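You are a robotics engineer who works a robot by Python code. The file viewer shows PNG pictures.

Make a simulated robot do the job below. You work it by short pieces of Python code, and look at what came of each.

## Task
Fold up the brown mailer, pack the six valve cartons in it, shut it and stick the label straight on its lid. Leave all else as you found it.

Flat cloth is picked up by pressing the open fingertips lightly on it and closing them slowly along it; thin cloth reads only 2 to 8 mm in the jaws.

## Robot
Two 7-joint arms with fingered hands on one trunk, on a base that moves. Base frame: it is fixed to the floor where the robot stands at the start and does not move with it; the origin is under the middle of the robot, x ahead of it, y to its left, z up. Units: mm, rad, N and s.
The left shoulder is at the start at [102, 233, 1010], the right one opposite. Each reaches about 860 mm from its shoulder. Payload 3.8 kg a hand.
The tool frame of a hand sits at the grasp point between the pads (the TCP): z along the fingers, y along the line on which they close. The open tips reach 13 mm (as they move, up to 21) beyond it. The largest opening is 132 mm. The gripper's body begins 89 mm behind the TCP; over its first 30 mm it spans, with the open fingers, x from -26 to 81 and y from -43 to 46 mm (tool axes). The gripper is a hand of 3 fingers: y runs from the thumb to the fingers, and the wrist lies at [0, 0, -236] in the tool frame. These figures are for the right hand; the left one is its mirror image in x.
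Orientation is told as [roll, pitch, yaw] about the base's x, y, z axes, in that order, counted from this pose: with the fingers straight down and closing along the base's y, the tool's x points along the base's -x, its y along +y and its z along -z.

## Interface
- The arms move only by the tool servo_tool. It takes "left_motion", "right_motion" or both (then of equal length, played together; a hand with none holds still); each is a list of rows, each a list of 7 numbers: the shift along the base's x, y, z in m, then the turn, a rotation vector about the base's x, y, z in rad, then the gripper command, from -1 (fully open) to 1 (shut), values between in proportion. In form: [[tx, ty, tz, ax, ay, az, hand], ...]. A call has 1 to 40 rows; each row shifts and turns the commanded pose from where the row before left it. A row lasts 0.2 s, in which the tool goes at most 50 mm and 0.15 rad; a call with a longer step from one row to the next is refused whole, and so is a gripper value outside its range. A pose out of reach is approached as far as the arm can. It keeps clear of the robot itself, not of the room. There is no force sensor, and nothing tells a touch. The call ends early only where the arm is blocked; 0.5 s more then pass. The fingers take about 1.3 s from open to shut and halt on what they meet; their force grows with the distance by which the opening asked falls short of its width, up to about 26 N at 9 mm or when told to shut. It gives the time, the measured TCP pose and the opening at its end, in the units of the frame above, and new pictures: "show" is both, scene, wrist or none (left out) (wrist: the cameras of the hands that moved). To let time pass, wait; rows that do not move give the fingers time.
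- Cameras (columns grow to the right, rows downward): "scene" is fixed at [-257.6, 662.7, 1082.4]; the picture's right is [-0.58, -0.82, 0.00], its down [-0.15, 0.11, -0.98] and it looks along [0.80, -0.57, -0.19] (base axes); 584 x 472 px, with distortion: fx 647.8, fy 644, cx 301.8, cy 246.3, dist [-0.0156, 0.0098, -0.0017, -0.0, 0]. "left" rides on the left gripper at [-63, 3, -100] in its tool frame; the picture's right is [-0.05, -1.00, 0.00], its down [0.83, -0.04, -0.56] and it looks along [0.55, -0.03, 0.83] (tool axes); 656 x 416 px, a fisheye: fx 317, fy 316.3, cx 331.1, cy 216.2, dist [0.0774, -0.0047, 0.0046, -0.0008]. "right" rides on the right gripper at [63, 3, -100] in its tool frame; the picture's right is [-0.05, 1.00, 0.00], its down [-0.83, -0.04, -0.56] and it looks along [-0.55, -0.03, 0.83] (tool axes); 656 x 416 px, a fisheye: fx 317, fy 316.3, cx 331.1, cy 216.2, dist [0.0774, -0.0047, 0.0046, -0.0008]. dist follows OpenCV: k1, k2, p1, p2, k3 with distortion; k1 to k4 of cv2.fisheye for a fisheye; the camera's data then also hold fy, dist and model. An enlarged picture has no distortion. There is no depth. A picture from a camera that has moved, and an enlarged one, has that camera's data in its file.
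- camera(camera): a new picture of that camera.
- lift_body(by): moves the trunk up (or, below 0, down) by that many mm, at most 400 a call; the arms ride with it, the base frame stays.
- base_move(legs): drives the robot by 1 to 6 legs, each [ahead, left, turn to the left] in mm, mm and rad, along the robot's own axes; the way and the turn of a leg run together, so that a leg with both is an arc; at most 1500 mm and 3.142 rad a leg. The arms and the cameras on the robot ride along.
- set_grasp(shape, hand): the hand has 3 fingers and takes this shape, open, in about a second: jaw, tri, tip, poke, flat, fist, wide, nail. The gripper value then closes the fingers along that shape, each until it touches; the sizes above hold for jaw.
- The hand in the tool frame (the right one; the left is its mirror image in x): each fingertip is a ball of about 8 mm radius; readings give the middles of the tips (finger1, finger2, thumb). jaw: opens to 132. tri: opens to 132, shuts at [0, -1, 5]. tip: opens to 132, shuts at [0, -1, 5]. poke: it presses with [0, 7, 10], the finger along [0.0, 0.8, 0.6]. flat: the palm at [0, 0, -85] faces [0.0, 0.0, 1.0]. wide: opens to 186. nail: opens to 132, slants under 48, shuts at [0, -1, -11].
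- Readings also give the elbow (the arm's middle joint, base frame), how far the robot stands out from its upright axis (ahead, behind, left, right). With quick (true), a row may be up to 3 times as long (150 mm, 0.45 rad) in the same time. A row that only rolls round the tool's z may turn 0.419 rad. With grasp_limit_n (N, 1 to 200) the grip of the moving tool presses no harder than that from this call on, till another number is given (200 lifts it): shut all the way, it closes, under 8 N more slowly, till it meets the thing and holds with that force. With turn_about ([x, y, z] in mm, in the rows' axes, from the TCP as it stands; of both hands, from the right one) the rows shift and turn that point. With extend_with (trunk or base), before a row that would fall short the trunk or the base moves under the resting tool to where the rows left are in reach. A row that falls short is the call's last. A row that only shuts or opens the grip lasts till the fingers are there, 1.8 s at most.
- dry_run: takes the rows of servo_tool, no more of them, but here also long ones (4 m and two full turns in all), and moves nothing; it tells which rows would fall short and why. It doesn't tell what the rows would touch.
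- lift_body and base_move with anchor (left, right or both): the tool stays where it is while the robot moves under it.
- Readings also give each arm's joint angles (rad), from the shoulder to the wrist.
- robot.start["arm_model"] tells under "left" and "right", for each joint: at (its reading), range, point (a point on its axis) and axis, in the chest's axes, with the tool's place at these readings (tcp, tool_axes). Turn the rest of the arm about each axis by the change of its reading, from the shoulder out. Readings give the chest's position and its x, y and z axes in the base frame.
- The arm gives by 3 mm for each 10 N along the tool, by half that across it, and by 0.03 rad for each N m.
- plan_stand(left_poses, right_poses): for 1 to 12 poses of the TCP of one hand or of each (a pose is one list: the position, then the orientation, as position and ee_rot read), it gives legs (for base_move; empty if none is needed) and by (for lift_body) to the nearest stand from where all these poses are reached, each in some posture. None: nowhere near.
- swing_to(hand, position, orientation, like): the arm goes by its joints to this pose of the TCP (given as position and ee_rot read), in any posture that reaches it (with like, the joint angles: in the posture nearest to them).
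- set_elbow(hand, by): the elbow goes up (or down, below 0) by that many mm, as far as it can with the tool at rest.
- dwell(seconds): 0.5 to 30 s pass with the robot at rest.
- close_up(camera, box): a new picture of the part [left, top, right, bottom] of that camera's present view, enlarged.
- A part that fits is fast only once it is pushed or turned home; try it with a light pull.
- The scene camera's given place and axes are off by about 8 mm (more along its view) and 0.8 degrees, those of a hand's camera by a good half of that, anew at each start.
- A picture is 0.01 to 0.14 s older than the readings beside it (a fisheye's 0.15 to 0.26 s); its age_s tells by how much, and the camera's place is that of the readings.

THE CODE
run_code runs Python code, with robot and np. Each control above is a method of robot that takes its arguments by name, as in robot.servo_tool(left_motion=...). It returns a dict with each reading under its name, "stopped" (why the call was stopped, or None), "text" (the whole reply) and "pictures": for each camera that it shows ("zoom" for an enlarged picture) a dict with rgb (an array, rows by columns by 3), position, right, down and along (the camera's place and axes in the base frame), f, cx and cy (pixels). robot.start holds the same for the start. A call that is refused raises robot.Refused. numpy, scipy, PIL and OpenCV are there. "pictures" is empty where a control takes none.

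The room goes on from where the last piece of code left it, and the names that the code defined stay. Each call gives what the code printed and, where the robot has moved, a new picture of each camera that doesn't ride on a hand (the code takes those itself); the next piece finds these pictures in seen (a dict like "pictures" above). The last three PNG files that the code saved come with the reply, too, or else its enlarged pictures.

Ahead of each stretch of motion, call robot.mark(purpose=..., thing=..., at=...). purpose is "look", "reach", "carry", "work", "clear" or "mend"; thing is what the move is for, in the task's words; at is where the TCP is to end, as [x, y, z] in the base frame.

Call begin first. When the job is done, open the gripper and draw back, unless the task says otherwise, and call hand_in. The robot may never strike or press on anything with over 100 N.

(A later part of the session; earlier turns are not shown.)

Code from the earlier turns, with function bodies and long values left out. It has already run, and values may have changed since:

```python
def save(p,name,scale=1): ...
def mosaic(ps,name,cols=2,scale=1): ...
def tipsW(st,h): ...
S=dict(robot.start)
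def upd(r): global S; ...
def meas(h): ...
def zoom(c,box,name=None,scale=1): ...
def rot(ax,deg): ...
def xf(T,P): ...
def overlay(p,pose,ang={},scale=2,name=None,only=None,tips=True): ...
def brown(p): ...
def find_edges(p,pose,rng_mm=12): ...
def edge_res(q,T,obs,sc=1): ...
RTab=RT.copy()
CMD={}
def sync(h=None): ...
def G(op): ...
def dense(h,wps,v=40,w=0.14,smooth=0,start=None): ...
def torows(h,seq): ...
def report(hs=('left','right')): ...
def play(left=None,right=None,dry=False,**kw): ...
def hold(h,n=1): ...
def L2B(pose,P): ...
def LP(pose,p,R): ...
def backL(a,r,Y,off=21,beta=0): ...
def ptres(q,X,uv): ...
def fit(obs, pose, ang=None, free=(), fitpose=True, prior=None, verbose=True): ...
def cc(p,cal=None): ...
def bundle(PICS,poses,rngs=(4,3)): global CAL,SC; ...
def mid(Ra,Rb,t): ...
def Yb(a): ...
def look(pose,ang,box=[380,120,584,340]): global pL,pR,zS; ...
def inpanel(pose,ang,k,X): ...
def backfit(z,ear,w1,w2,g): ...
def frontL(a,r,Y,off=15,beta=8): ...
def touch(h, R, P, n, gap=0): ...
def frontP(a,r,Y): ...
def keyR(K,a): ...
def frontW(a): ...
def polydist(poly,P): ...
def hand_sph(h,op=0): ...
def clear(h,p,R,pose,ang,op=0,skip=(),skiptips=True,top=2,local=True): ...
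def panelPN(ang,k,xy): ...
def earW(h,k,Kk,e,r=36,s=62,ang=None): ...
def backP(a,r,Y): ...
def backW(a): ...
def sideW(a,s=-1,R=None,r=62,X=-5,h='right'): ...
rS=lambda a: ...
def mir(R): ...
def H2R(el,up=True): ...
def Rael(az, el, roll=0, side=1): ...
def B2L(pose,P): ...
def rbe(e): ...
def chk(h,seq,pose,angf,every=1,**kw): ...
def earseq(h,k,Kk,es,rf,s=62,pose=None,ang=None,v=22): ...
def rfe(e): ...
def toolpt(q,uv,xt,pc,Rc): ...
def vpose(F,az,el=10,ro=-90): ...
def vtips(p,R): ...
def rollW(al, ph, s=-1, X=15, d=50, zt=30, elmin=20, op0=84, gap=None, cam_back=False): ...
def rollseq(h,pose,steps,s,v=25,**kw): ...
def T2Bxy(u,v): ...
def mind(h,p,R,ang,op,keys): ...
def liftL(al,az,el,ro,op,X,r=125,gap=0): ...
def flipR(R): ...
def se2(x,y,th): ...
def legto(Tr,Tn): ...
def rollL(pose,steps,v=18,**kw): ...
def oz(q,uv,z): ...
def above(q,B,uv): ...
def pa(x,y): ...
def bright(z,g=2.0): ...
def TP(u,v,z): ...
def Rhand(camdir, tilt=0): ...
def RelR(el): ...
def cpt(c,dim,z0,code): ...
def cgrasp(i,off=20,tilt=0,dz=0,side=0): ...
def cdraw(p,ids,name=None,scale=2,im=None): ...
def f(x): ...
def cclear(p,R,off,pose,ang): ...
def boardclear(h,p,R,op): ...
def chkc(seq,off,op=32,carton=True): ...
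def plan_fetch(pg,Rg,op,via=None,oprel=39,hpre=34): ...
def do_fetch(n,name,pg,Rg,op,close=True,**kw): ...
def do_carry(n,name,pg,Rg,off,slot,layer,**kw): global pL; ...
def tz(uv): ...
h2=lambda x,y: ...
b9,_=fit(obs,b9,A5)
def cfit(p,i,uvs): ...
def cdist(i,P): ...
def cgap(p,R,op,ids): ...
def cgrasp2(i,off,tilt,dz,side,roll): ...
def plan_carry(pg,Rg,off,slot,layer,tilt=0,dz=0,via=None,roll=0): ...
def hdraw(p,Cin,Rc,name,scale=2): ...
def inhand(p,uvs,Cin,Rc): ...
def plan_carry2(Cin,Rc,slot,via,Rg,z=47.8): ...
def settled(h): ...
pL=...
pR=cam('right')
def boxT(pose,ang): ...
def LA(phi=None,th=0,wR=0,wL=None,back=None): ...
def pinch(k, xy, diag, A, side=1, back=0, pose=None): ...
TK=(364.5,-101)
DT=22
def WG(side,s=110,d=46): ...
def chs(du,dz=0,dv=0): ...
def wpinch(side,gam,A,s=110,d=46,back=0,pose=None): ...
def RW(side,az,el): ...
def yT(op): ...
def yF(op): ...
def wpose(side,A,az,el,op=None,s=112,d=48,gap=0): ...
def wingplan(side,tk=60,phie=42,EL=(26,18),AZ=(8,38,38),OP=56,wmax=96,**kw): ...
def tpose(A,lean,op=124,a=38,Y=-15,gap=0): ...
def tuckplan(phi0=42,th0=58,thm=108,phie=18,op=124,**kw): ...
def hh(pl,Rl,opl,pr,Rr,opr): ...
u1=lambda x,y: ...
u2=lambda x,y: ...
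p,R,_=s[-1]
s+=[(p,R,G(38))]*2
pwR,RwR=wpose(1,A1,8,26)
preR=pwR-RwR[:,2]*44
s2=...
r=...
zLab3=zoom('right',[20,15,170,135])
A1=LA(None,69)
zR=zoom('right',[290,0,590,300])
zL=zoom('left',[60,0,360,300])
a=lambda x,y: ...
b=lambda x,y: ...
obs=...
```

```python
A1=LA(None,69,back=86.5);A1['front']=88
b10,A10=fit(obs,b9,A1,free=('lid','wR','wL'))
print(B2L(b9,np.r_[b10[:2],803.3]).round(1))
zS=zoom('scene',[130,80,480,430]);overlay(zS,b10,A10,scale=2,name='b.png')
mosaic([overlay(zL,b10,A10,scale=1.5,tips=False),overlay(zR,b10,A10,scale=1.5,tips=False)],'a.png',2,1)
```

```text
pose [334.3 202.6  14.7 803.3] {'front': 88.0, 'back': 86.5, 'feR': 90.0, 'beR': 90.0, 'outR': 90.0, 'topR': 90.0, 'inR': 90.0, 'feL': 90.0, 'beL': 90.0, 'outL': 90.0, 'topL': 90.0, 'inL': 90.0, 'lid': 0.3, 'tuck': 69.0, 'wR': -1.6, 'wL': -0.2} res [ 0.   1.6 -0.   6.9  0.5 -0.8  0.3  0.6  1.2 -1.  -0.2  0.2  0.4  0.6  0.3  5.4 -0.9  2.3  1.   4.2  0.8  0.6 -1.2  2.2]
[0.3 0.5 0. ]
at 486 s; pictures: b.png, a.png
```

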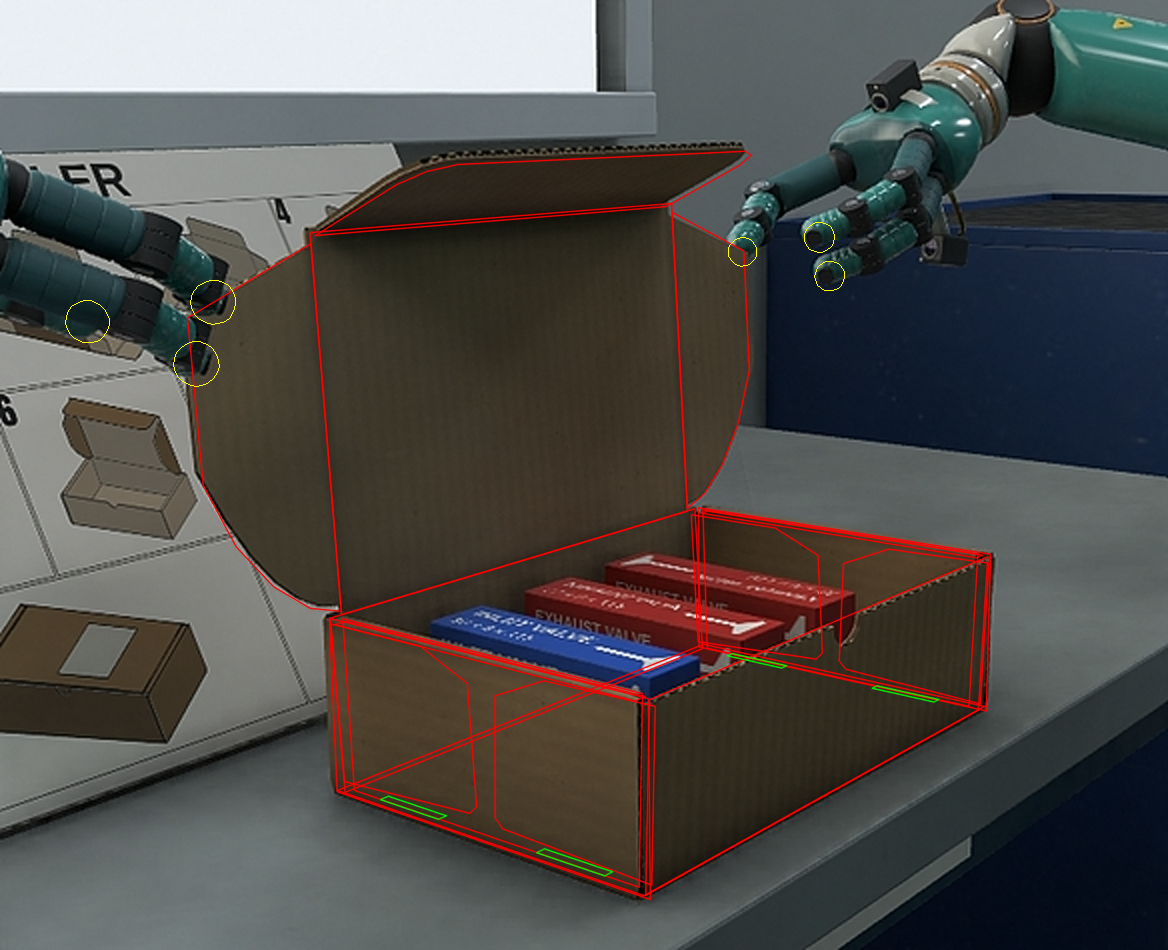

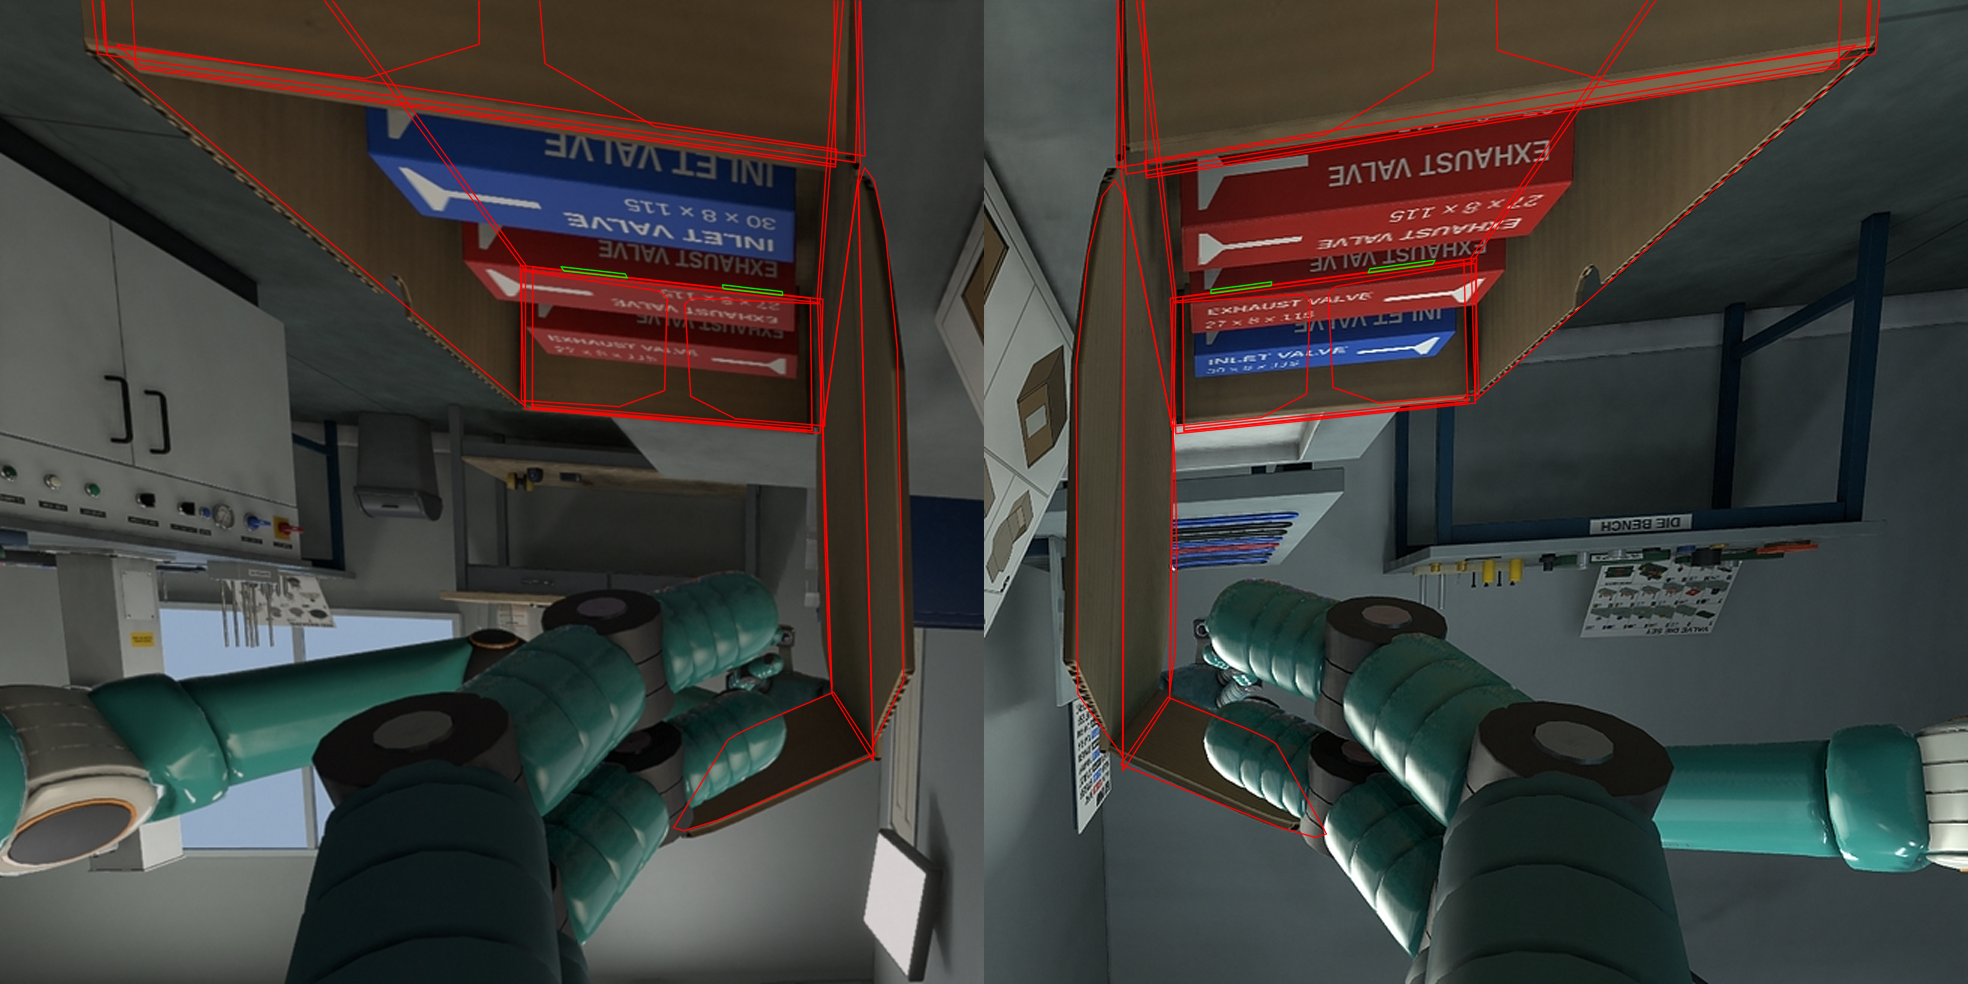

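```python
b9=b10.copy();R9=rot('z',b9[2]);BK=86.6
kw=dict(tk=69,phie=43,EL=(26,14),AZ=(8,38,40),OP=56,wmax=97,s=110,d=47)
PR=wingplan(1,**kw);PL=wingplan(-1,**kw)
for i,(p,R,g,A) in enumerate(PR):
    if i>19: print(i,B2L(b9,p).round(),round(A['wR']),round(A['lid']),clear('right',p,R,b9,A,op=max(3,(1-g)*66),local=False,skiptips=('wR',),top=3))
t3=lambda P:[x[:3] for x in P]
def appr(h,P):
    p,R=P[0][:2];return dense(h,[(p-R[:,2]*14,R,G(30),18),(p,R,G(22),8)])
al,ar=appr('left',PL),appr('right',PR);n=max(len(al),len(ar));al+=[al[-1]]*(n-len(al));ar+=[ar[-1]]*(n-len(ar))
r=play(left=al+t3(PL),right=ar+t3(PR),dry=True)
if 'every row' in r['text']:
    r=play(left=al+t3(PL[:1])*2,right=ar+t3(PR[:1])*2,grasp_limit_n=16)
    robot.mark(purpose='work',thing='fold in the side wings of the mailer lid',at=PR[14][0].round().tolist())
    r=play(left=t3(PL[1:7]),right=t3(PR[1:7]))
    look(b9,PR[6][3],[130,80,480,430])
```

```text
20 [ -38. -104.  152.] 97 29 [(19, 'wR', 'dipT'), (38, 'lid', 'tipT'), (38, 'tuck', 'tip2+')]
21 [ -44. -104.  144.] 97 34 [(20, 'wR', 'dipT'), (32, 'tuck', 'dip2'), (38, 'lid', 'tipT')]
22 [ -50. -104.  135.] 97 39 [(20, 'wR', 'dipT'), (26, 'tuck', 'dip2'), (38, 'lid', 'tipT')]
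23 [ -55. -104.  125.] 97 44 [(20, 'tuck', 'dip2'), (20, 'wR', 'dipT'), (30, 'front', 'tip1')]
24 [ -59. -104.  115.] 97 49 [(14, 'tuck', 'dip2'), (20, 'front', 'tip1'), (20, 'wR', 'dipT')]
29 rows; dry: every row is in reach
left fingertips at the last pose, as now bent (base frame): [[237.0, 263.0, 906.0], [242.0, 260.0, 929.0], [273.0, 312.0, 918.0]]
right fingertips at the last pose, as now bent (base frame): [[277.0, 103.0, 905.0], [279.0, 108.0, 928.0], [333.0, 79.0, 917.0]]
left [380.8 392.  987.6] meas-cmd [-0.1 -0.2 -1.4] rot [ 0.2 -0.1 -0.2] open 1.4 q [ 1.88  1.12 -1.73  1.13 -0.04  1.08 -0.1 ] elb [  10.  566. 1169.]
right [466.1  62.1 988.7] meas-cmd [-1.8  1.9 -0.3] rot [0.2 0.1 0.4] open 0.0 q [ 1.18  1.1  -0.48  1.3  -0.94  1.24  0.43] elb [ 239. -296. 1040.]
t 488.7 stopped: None
left [347.1 364.4 990.9] meas-cmd [-0.4  2.3 -0.4] rot [0.1 0.2 0.3] open 1.5 q [ 2.04  1.43 -1.9   1.92 -0.08  0.12  0.19] elb [ -75.  600. 1216.]
right [423.3  68.5 991. ] meas-cmd [-0.7 -1.5 -0.3] rot [-0.   0.2  0.1] open 0.0 q [ 1.    1.45 -0.61  2.02 -1.54  0.47  1.46] elb [ 183. -385. 1092.]
t 490.4 stopped: None
at 490 s; pictures: scene, a.png, b.png
```

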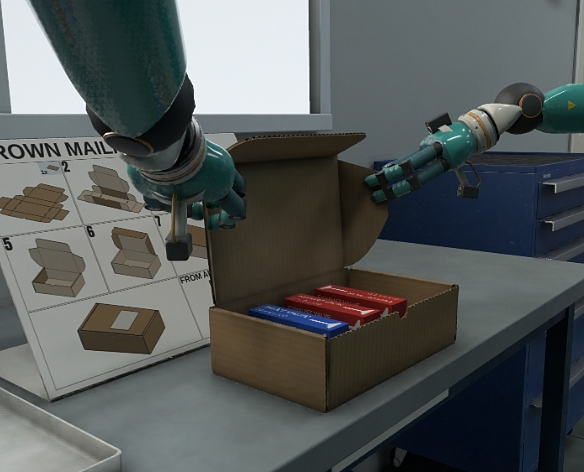

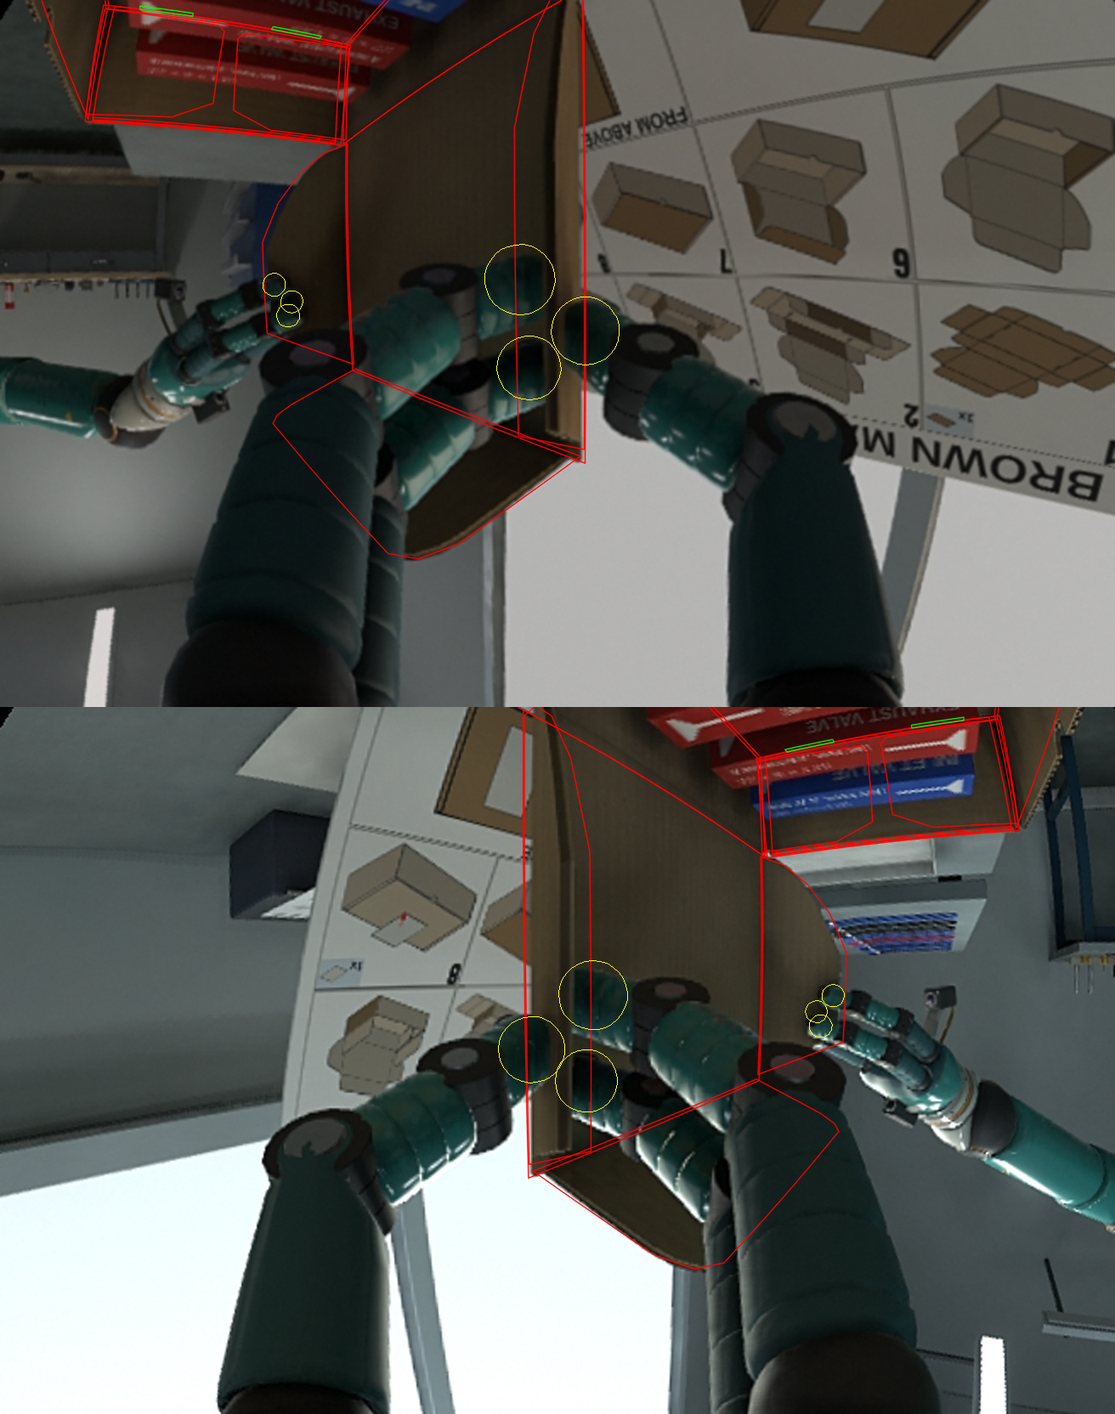

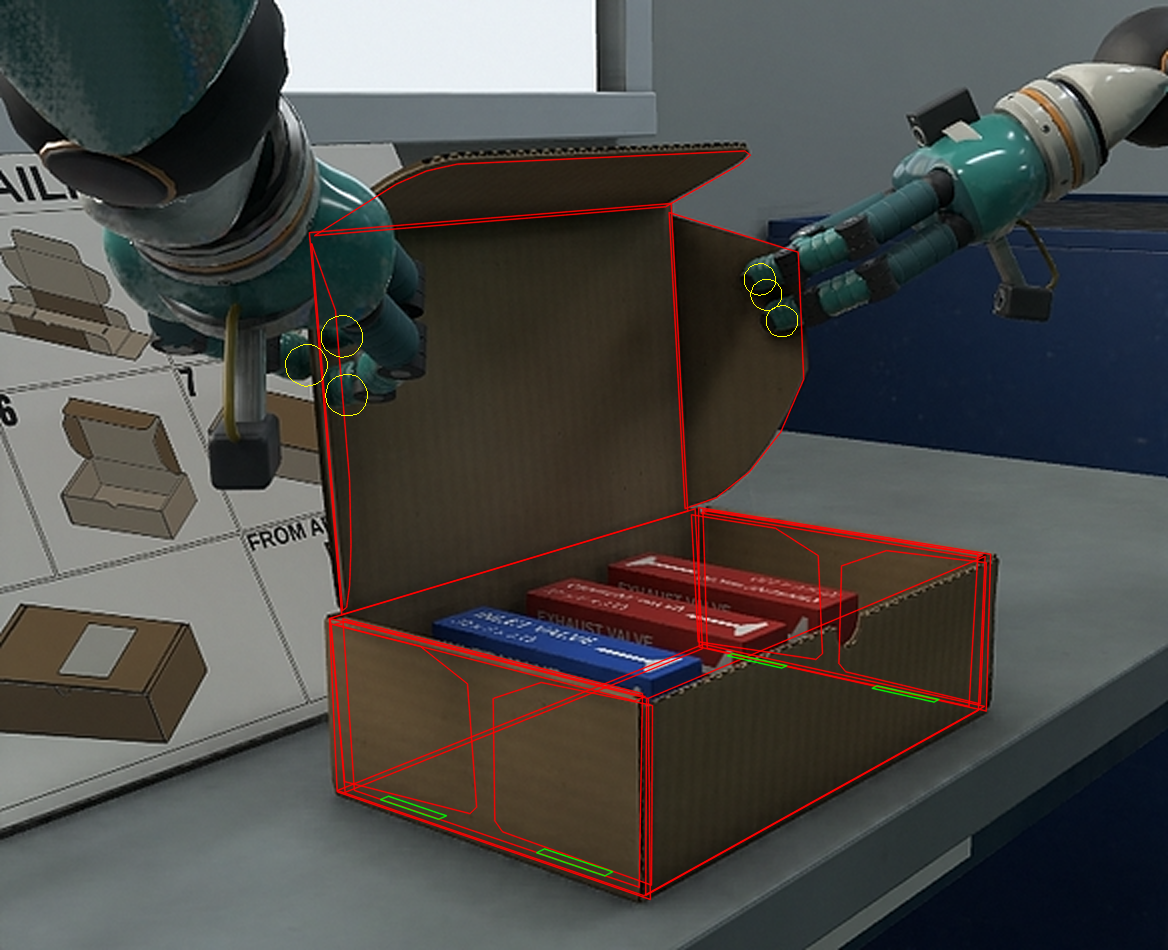

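```python
r=play(left=t3(PL[7:15]),right=t3(PR[7:15]))
look(b9,PR[14][3],[130,80,480,430])
```

```text
left [320.5 308.3 991.6] meas-cmd [-1.4  0.6 -0.2] rot [0.3 0.2 0.1] open 63.1 q [ 2.1   1.39 -1.95  2.1  -0.06 -0.08  0.2 ] elb [ -67.  597. 1231.]
right [374.1 104.  992.5] meas-cmd [-0.9 -0.9  0.7] rot [-0.  0. -0.] open 63.4 q [ 1.    1.39 -0.62  2.2  -1.96  0.53  1.9 ] elb [ 188. -370. 1082.]
t 492.4 stopped: None
at 492 s; pictures: scene, a.png, b.png
```

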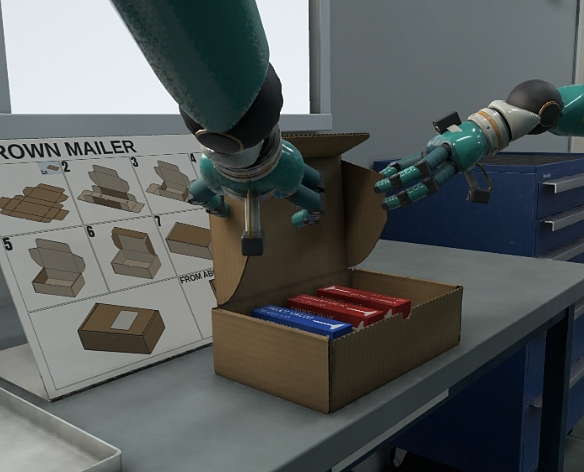

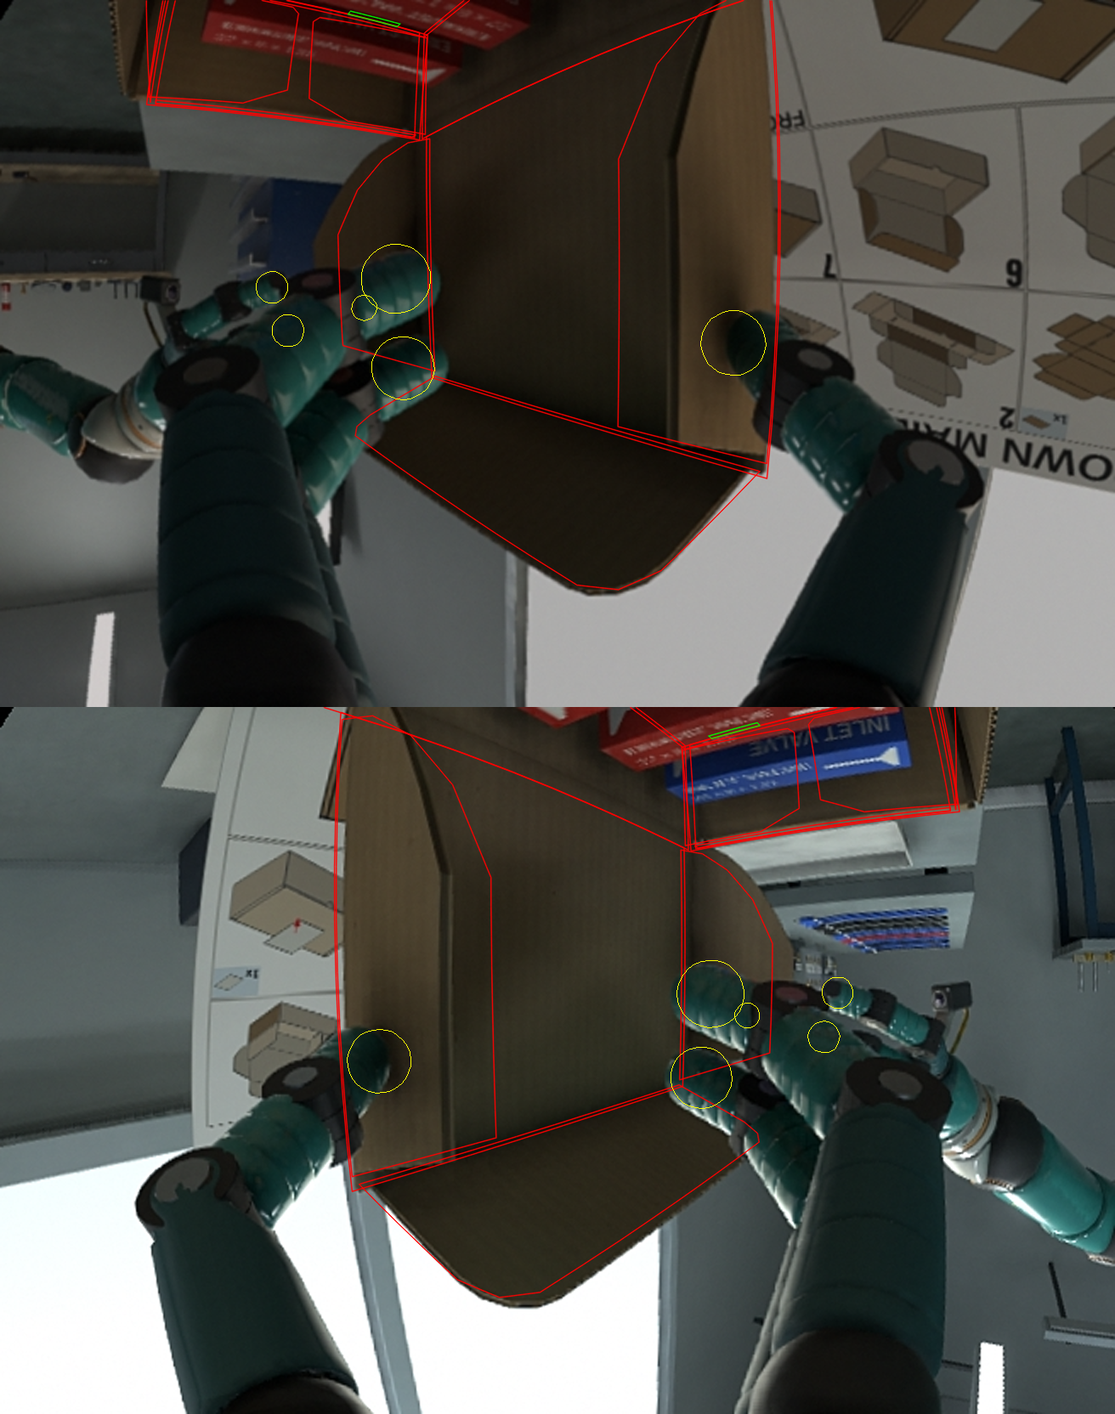

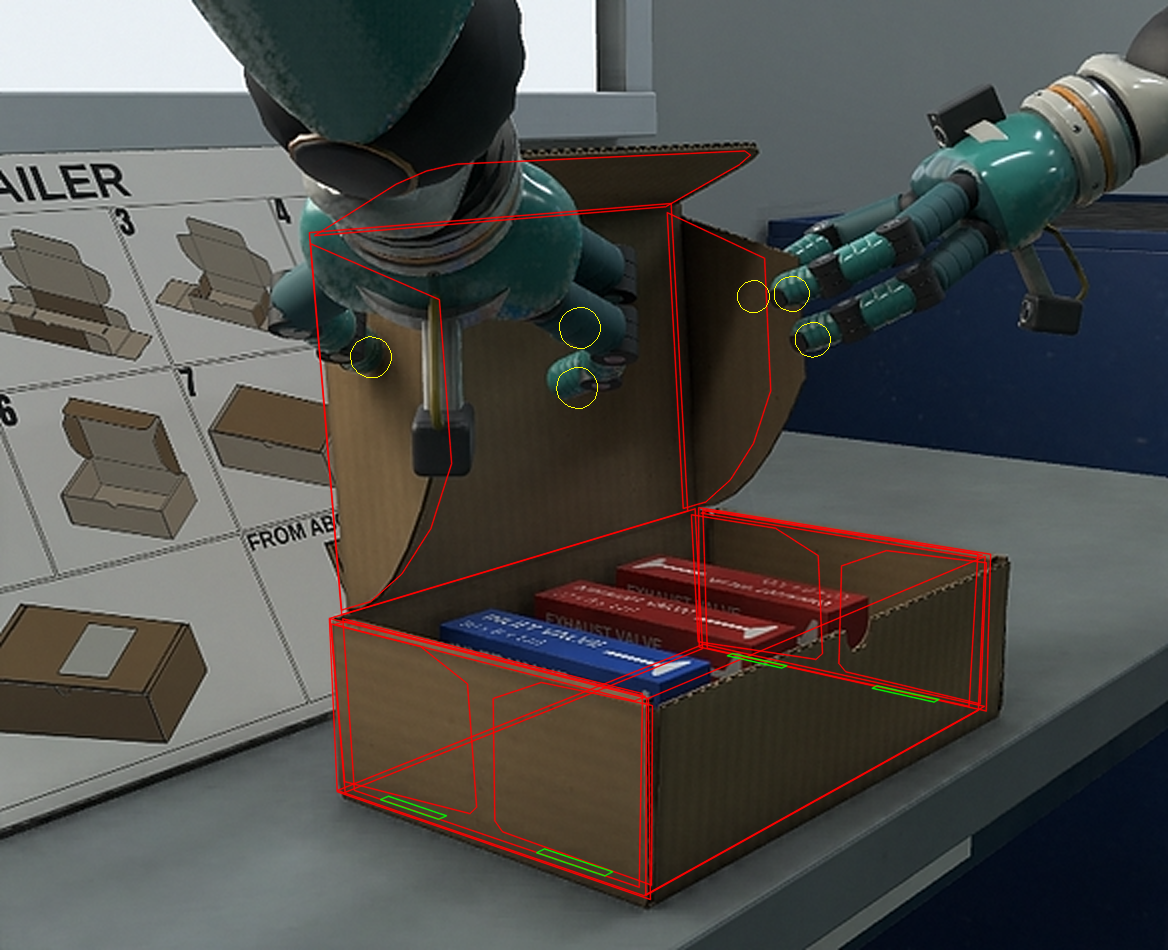

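```python
a=lambda x,y:np.array([x,y])/1.7;b=lambda x,y:np.array([x,y-707])/1.7;c=lambda x,y:np.array([x,y])/2
obs=[(pL,'wL',(225,186,-1.5),a(673,157)),(pL,'wL',(290,186,-1.5),a(672,435)),(pR,'wR',(225,-186,-1.5),b(447,874)),(pR,'wR',(290,-186,-1.5),b(449,1158)),
(pL,'lid',(318.5,121.5,-1.5),a(765,472)),(pR,'lid',(318.5,-121.5,-1.5),b(360,1186)),(pL,'front',(-158,-128,-1.5),a(124,97)),(pR,'front',(-158,128,-1.5),b(979,803)),
(zS,'front',(-158,128,-1.5),c(661,708)),(zS,'front',(-158,-128,-1.5),c(1006,559)),(zS,'base',(-84,131,-3),c(650,906)),(zS,'base',(-84,-130,-3),c(1000,712)),(zS,'base',(84,132,-3),c(343,797)),(zS,'wR',(225,-186,-1.5),c(805,378))]
A1=LA(None,69,80);A1['front']=88
b10,A10=fit(obs,b9,A1,free=('lid','wR','wL'))
print(B2L(b9,np.r_[b10[:2],803.3]).round(1),(np.r_[b10[:2],0]@RTab).round(1))
overlay(zS,b10,A10,scale=2,name='b.png');mosaic([overlay(pL,b10,A10),overlay(pR,b10,A10)],'a.png',1,0.85)
for h in('left','right'): print(h,S[h+'_fingertips'])
```

```text
pose [326.6 201.7  13.8 803.3] {'front': 88.0, 'back': 86.6, 'feR': 90.0, 'beR': 90.0, 'outR': 90.0, 'topR': 90.0, 'inR': 90.0, 'feL': 90.0, 'beL': 90.0, 'outL': 90.0, 'topL': 90.0, 'inL': 90.0, 'lid': -2.2, 'tuck': 69.0, 'wR': 80.6, 'wL': 82.5} res [-0.6 -0.9  0.1  3.6 -0.  -1.2 -0.1  1.9  0.8  0.8 -2.2  1.5  0.8  0.3 -3.2  1.9 -0.3 -1.2  0.2  0.7  1.5  1.3  0.6  2.8 -0.4  0.7 -0.8  1.7]
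[-7.7  1.1  0. ] [368. 109.   0.]
left [[-12.2, 35.8, 5.3], [12.4, 36.7, 5.0], [0.7, -45.2, 3.9]]
right [[12.3, 36.1, 5.4], [-11.5, 35.7, 5.2], [0.1, -45.9, 2.8]]
at 492 s; pictures: b.png, a.png
```

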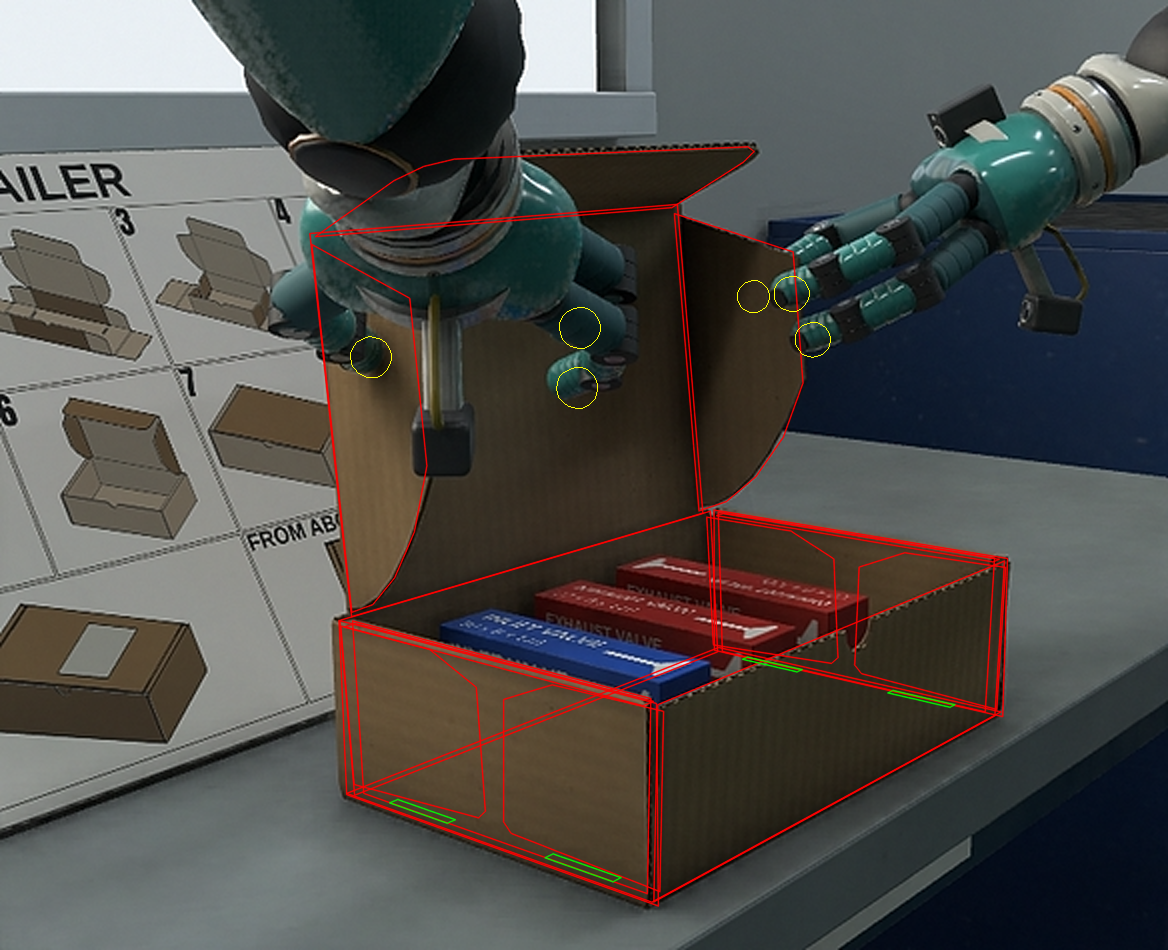

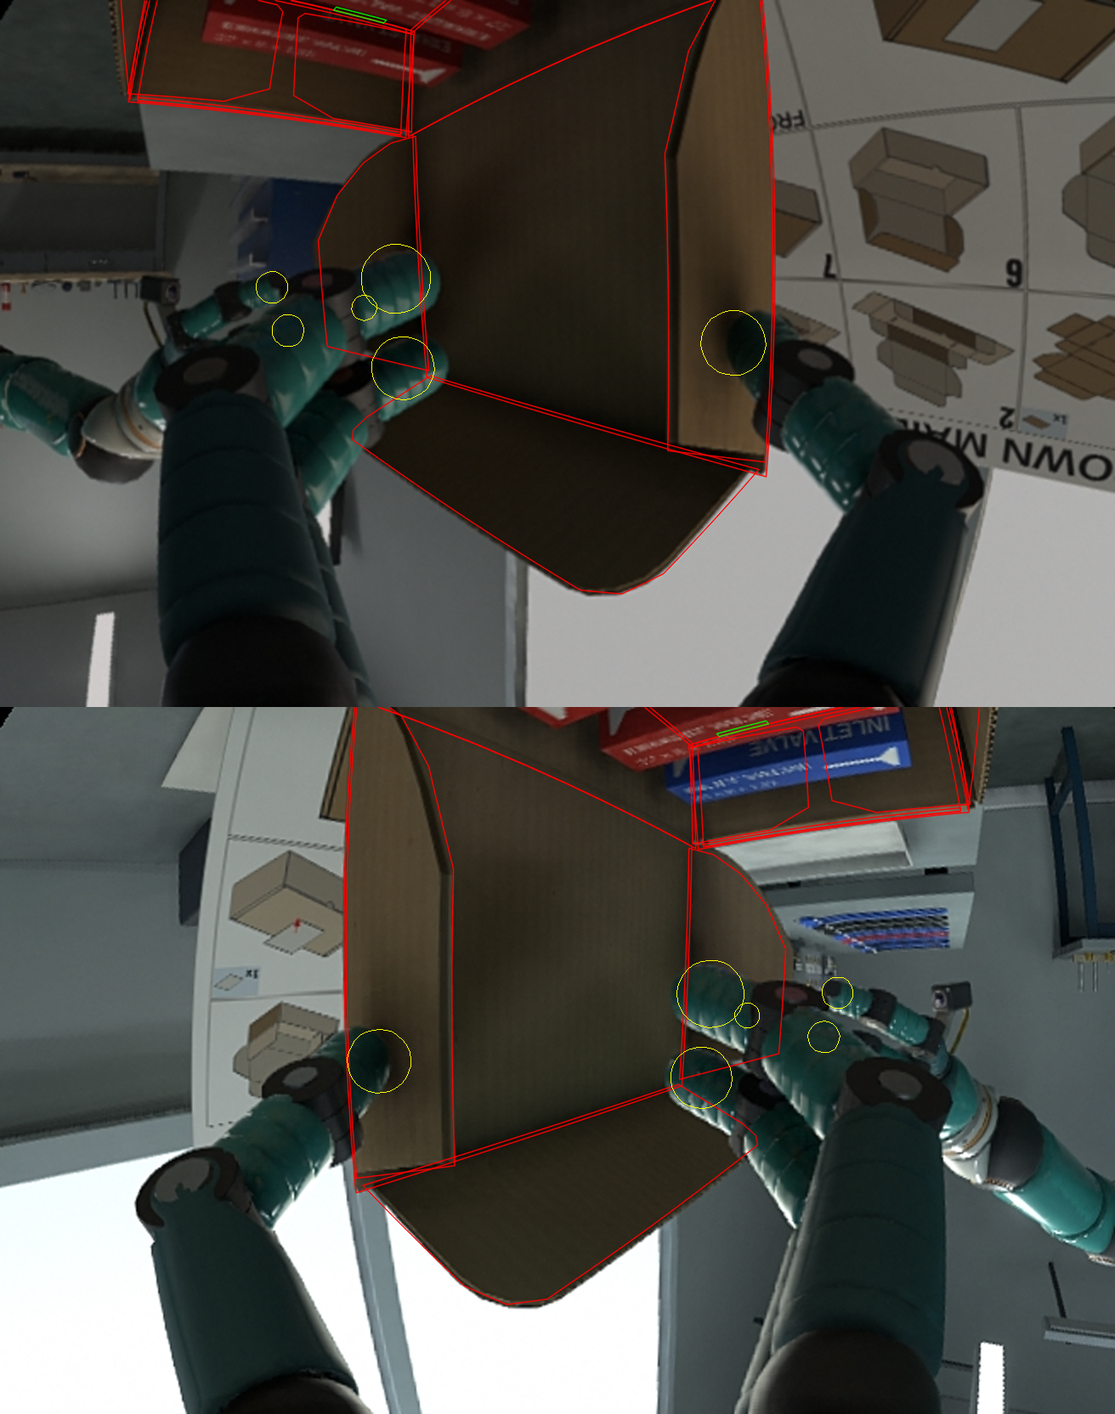

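```python
upd(robot.dwell(seconds=0.5));report()
def onwing(pose,A):
    for h,k in(('left','wL'),('right','wR')):
        T=boxT(pose,A)[k];P=(tipsW(S,h)[2]-T[:3,3])@T[:3,:3];print(h,'thumb tool',S[h+'_fingertips'][2],'s,d,n',(P[0]-158.5).round(1),(abs(P[1])-121.5).round(1),P[2].round(1))
onwing(b10,A10)
look(b10,A10,[130,80,480,430])
```

```text
left [322.  309.5 991.4] meas-cmd [ 0.1  1.8 -0.4] rot [ 0.3  0.3 -0.2] open 54.8 q [ 2.1   1.39 -1.94  2.1  -0.06 -0.08  0.2 ] elb [ -61.  596. 1229.]
right [374.3 104.2 991.4] meas-cmd [-0.7 -0.7 -0.4] rot [0.1 0.1 0.1] open 54.6 q [ 1.    1.39 -0.62  2.2  -1.96  0.53  1.89] elb [ 191. -371. 1081.]
t 493.6 stopped: None
left thumb tool [0.5, -35.9, 3.7] s,d,n 108.6 46.5 0.6
right thumb tool [0.2, -35.4, 4.3] s,d,n 107.8 43.9 2.9
at 494 s; pictures: scene, a.png, b.png
```

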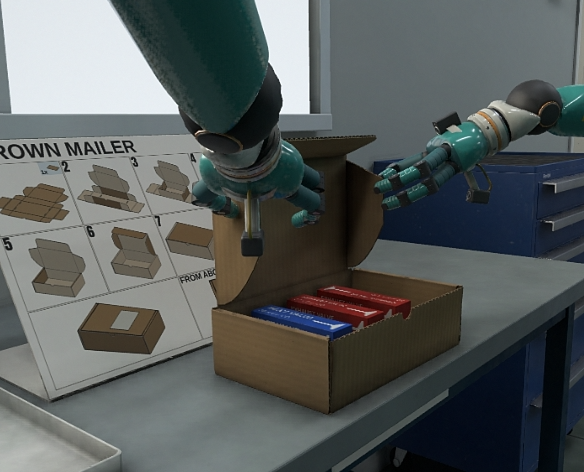

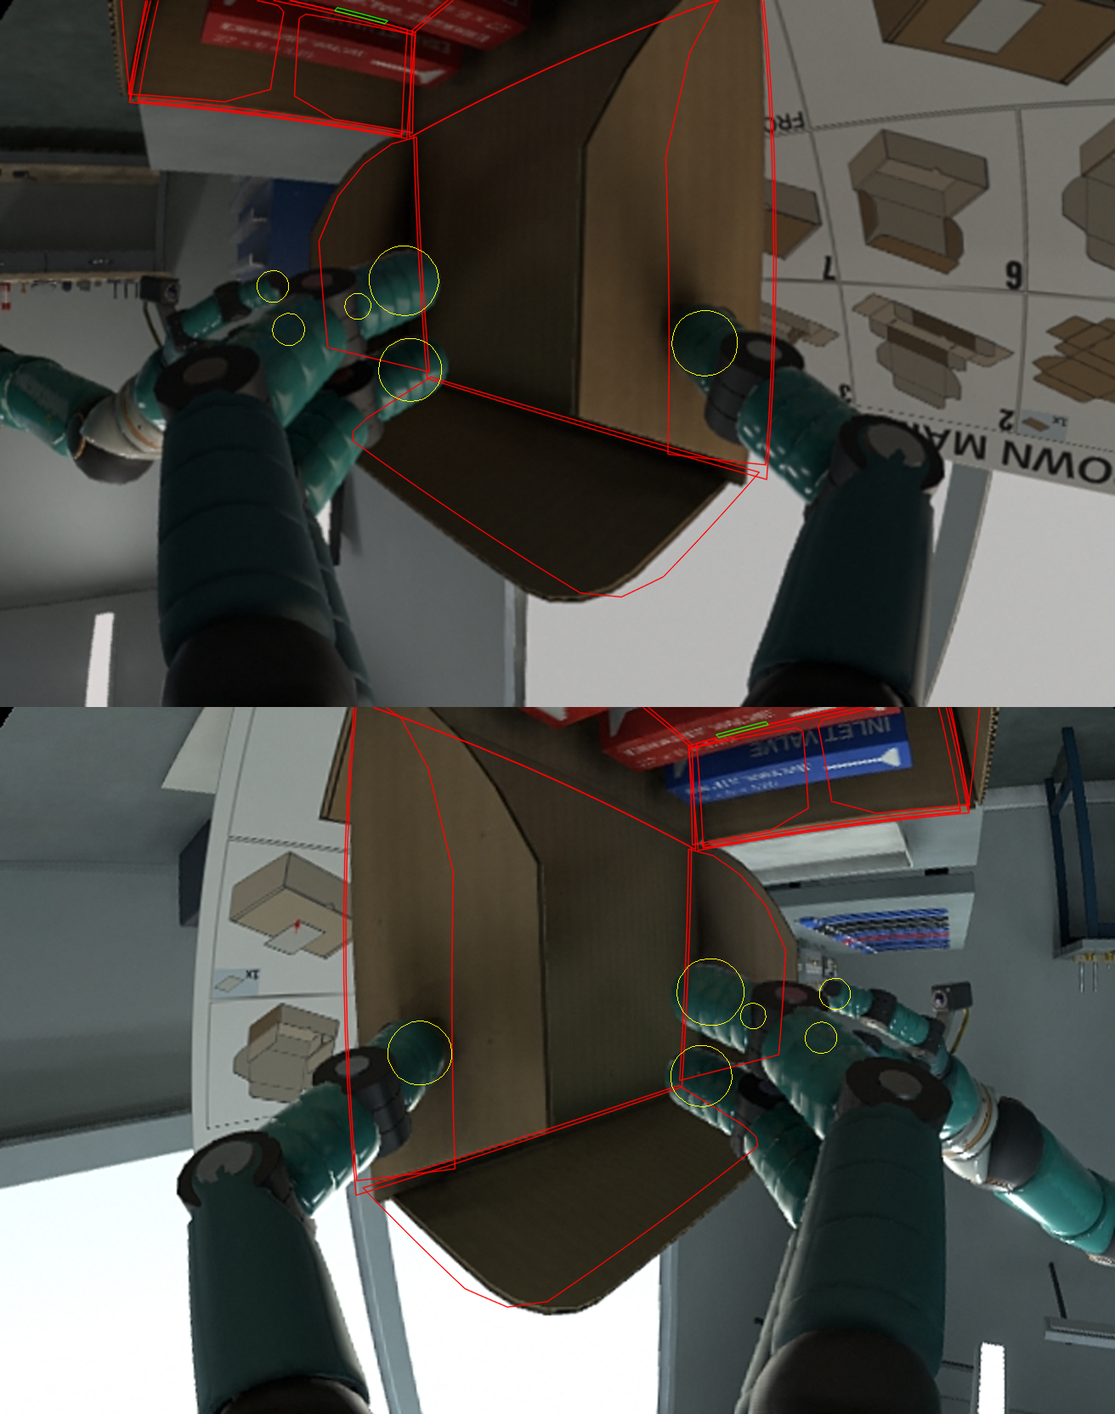

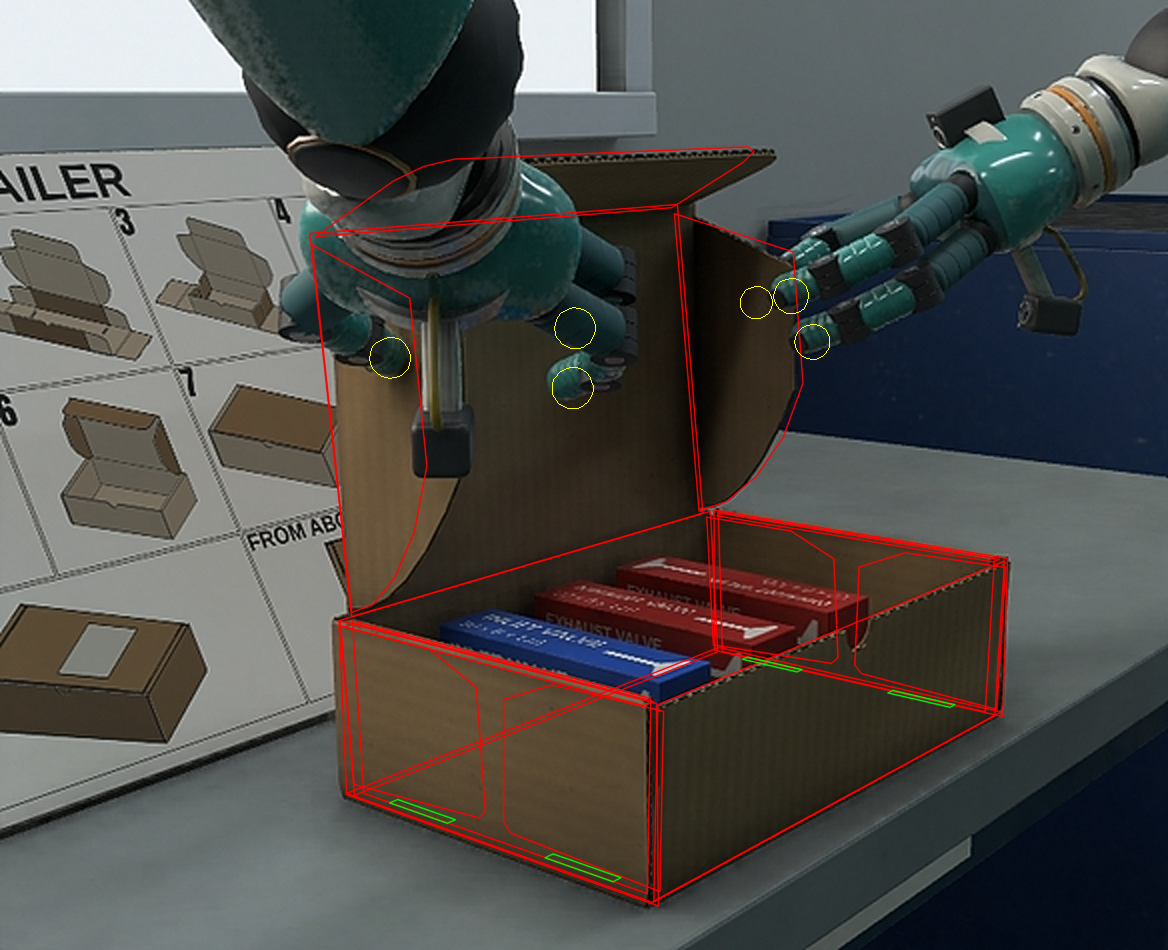

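```python
obs=[(pL,'wL',(225,186,-1.5),a(584,148)),(pL,'wL',(290,186,-1.5),a(578,417)),(pR,'wR',(225,-186,-1.5),b(541,862)),(pR,'wR',(290,-186,-1.5),b(549,1129)),
(pL,'lid',(318.5,121.5,-1.5),a(743,482)),(pR,'lid',(318.5,-121.5,-1.5),b(381,1198)),(pL,'front',(-158,-128,-1.5),a(124,97)),(pR,'front',(-158,128,-1.5),b(979,803)),
(zS,'front',(-158,128,-1.5),c(661,708)),(zS,'front',(-158,-128,-1.5),c(1006,559)),(zS,'base',(-84,131,-3),c(650,906)),(zS,'base',(-84,-130,-3),c(1000,712)),(zS,'base',(84,132,-3),c(343,797))]
b10,A10=fit(obs,b10,A10,free=('lid','wR','wL'));onwing(b10,A10)
b9=b10.copy();R9=rot('z',b9[2])
def pullplan(h,side,A,phie,n=12,wt=97,ELe=14,AZe=40):
    k='wR' if side>0 else 'wL';p0,R0_,g=CMD[h];tt=np.array([0,-36.5,3.8]);T=boxT(b9,A)[k];Pl=(p0+R0_@tt-T[:3,3])@T[:3,:3]
    ph0=180-A['back']-A['lid'];Re=RW(side,AZe,ELe);P=[]
    for i in range(1,n+1):
        f=i/n;ph=ph0+(phie-ph0)*f;B=dict(A);B['back']=A['back']+0.8*min(1,3*f);B['lid']=180-B['back']-ph
        for kk in('wR','wL'): B[kk]=A[kk]+(wt-A[kk])*min(1,4*f)
        R=mid(R0_,Re,f);P.append((xf(boxT(b9,B)[k],Pl)-R@tt,R,g,B))
    return P
QR=pullplan('right',1,A10,44);QL=pullplan('left',-1,A10,44)
for i in(0,5,9,10,11):
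    print(i,[(B2L(b9,Q[i][0]).round().tolist(),clear(h,*Q[i][:2],b9,Q[i][3],op=56,local=False,skiptips=('wR','wL'),top=2)) for h,Q in(('right',QR),('left',QL))])
r=play(left=t3(QL),right=t3(QR),dry=True)
```

```text
pose [326.9 201.4  13.8 803.3] {'front': 88.0, 'back': 86.6, 'feR': 90.0, 'beR': 90.0, 'outR': 90.0, 'topR': 90.0, 'inR': 90.0, 'feL': 90.0, 'beL': 90.0, 'outL': 90.0, 'topL': 90.0, 'inL': 90.0, 'lid': 2.6, 'tuck': 69.0, 'wR': 103.0, 'wL': 101.6} res [-0.  -0.8 -0.7  0.9 -0.4 -0.1  0.7  0.5  1.3  1.8 -2.3  1.7  1.3  0.5 -3.4  2.1 -0.3 -1.3  0.1  0.5  1.5  1.1  0.5  2.6 -0.4  0.6]
left thumb tool [0.5, -35.9, 3.7] s,d,n 112.0 35.8 -13.3
right thumb tool [0.2, -35.4, 4.3] s,d,n 111.1 33.7 -11.8
0 [([16.0, -106.0, 186.0], [(21, 'wR', 'dipT'), (24, 'lid', 'tipT')]), ([13.0, 105.0, 186.0], [(21, 'wL', 'dipT'), (28, 'lid', 'tipT')])]
5 [([-18.0, -108.0, 166.0], [(21, 'wR', 'dipT'), (24, 'lid', 'tipT')]), ([-22.0, 107.0, 165.0], [(21, 'wL', 'dipT'), (28, 'lid', 'tipT')])]
9 [([-40.0, -108.0, 143.0], [(11, 'tuck', 'dip2+'), (21, 'wR', 'dipT')]), ([-43.0, 107.0, 140.0], [(14, 'tuck', 'dip2+'), (21, 'wL', 'dipT')])]
10 [([-44.0, -107.0, 136.0], [(6, 'tuck', 'dip2+'), (21, 'wR', 'dipT')]), ([-47.0, 107.0, 134.0], [(10, 'tuck', 'dip2+'), (21, 'wL', 'dipT')])]
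11 [([-48.0, -107.0, 129.0], [(1, 'tuck', 'dip2+'), (21, 'wR', 'dipT')]), ([-51.0, 107.0, 126.0], [(5, 'tuck', 'dip2+'), (21, 'wL', 'dipT')])]
12 rows; dry: every row is in reach
left fingertips at the last pose, as now bent (base frame): [[233.0, 264.0, 917.0], [237.0, 261.0, 940.0], [277.0, 321.0, 929.0]]
right fingertips at the last pose, as now bent (base frame): [[273.0, 104.0, 919.0], [276.0, 109.0, 942.0], [339.0, 74.0, 931.0]]
at 494 s; pictures: scene
```

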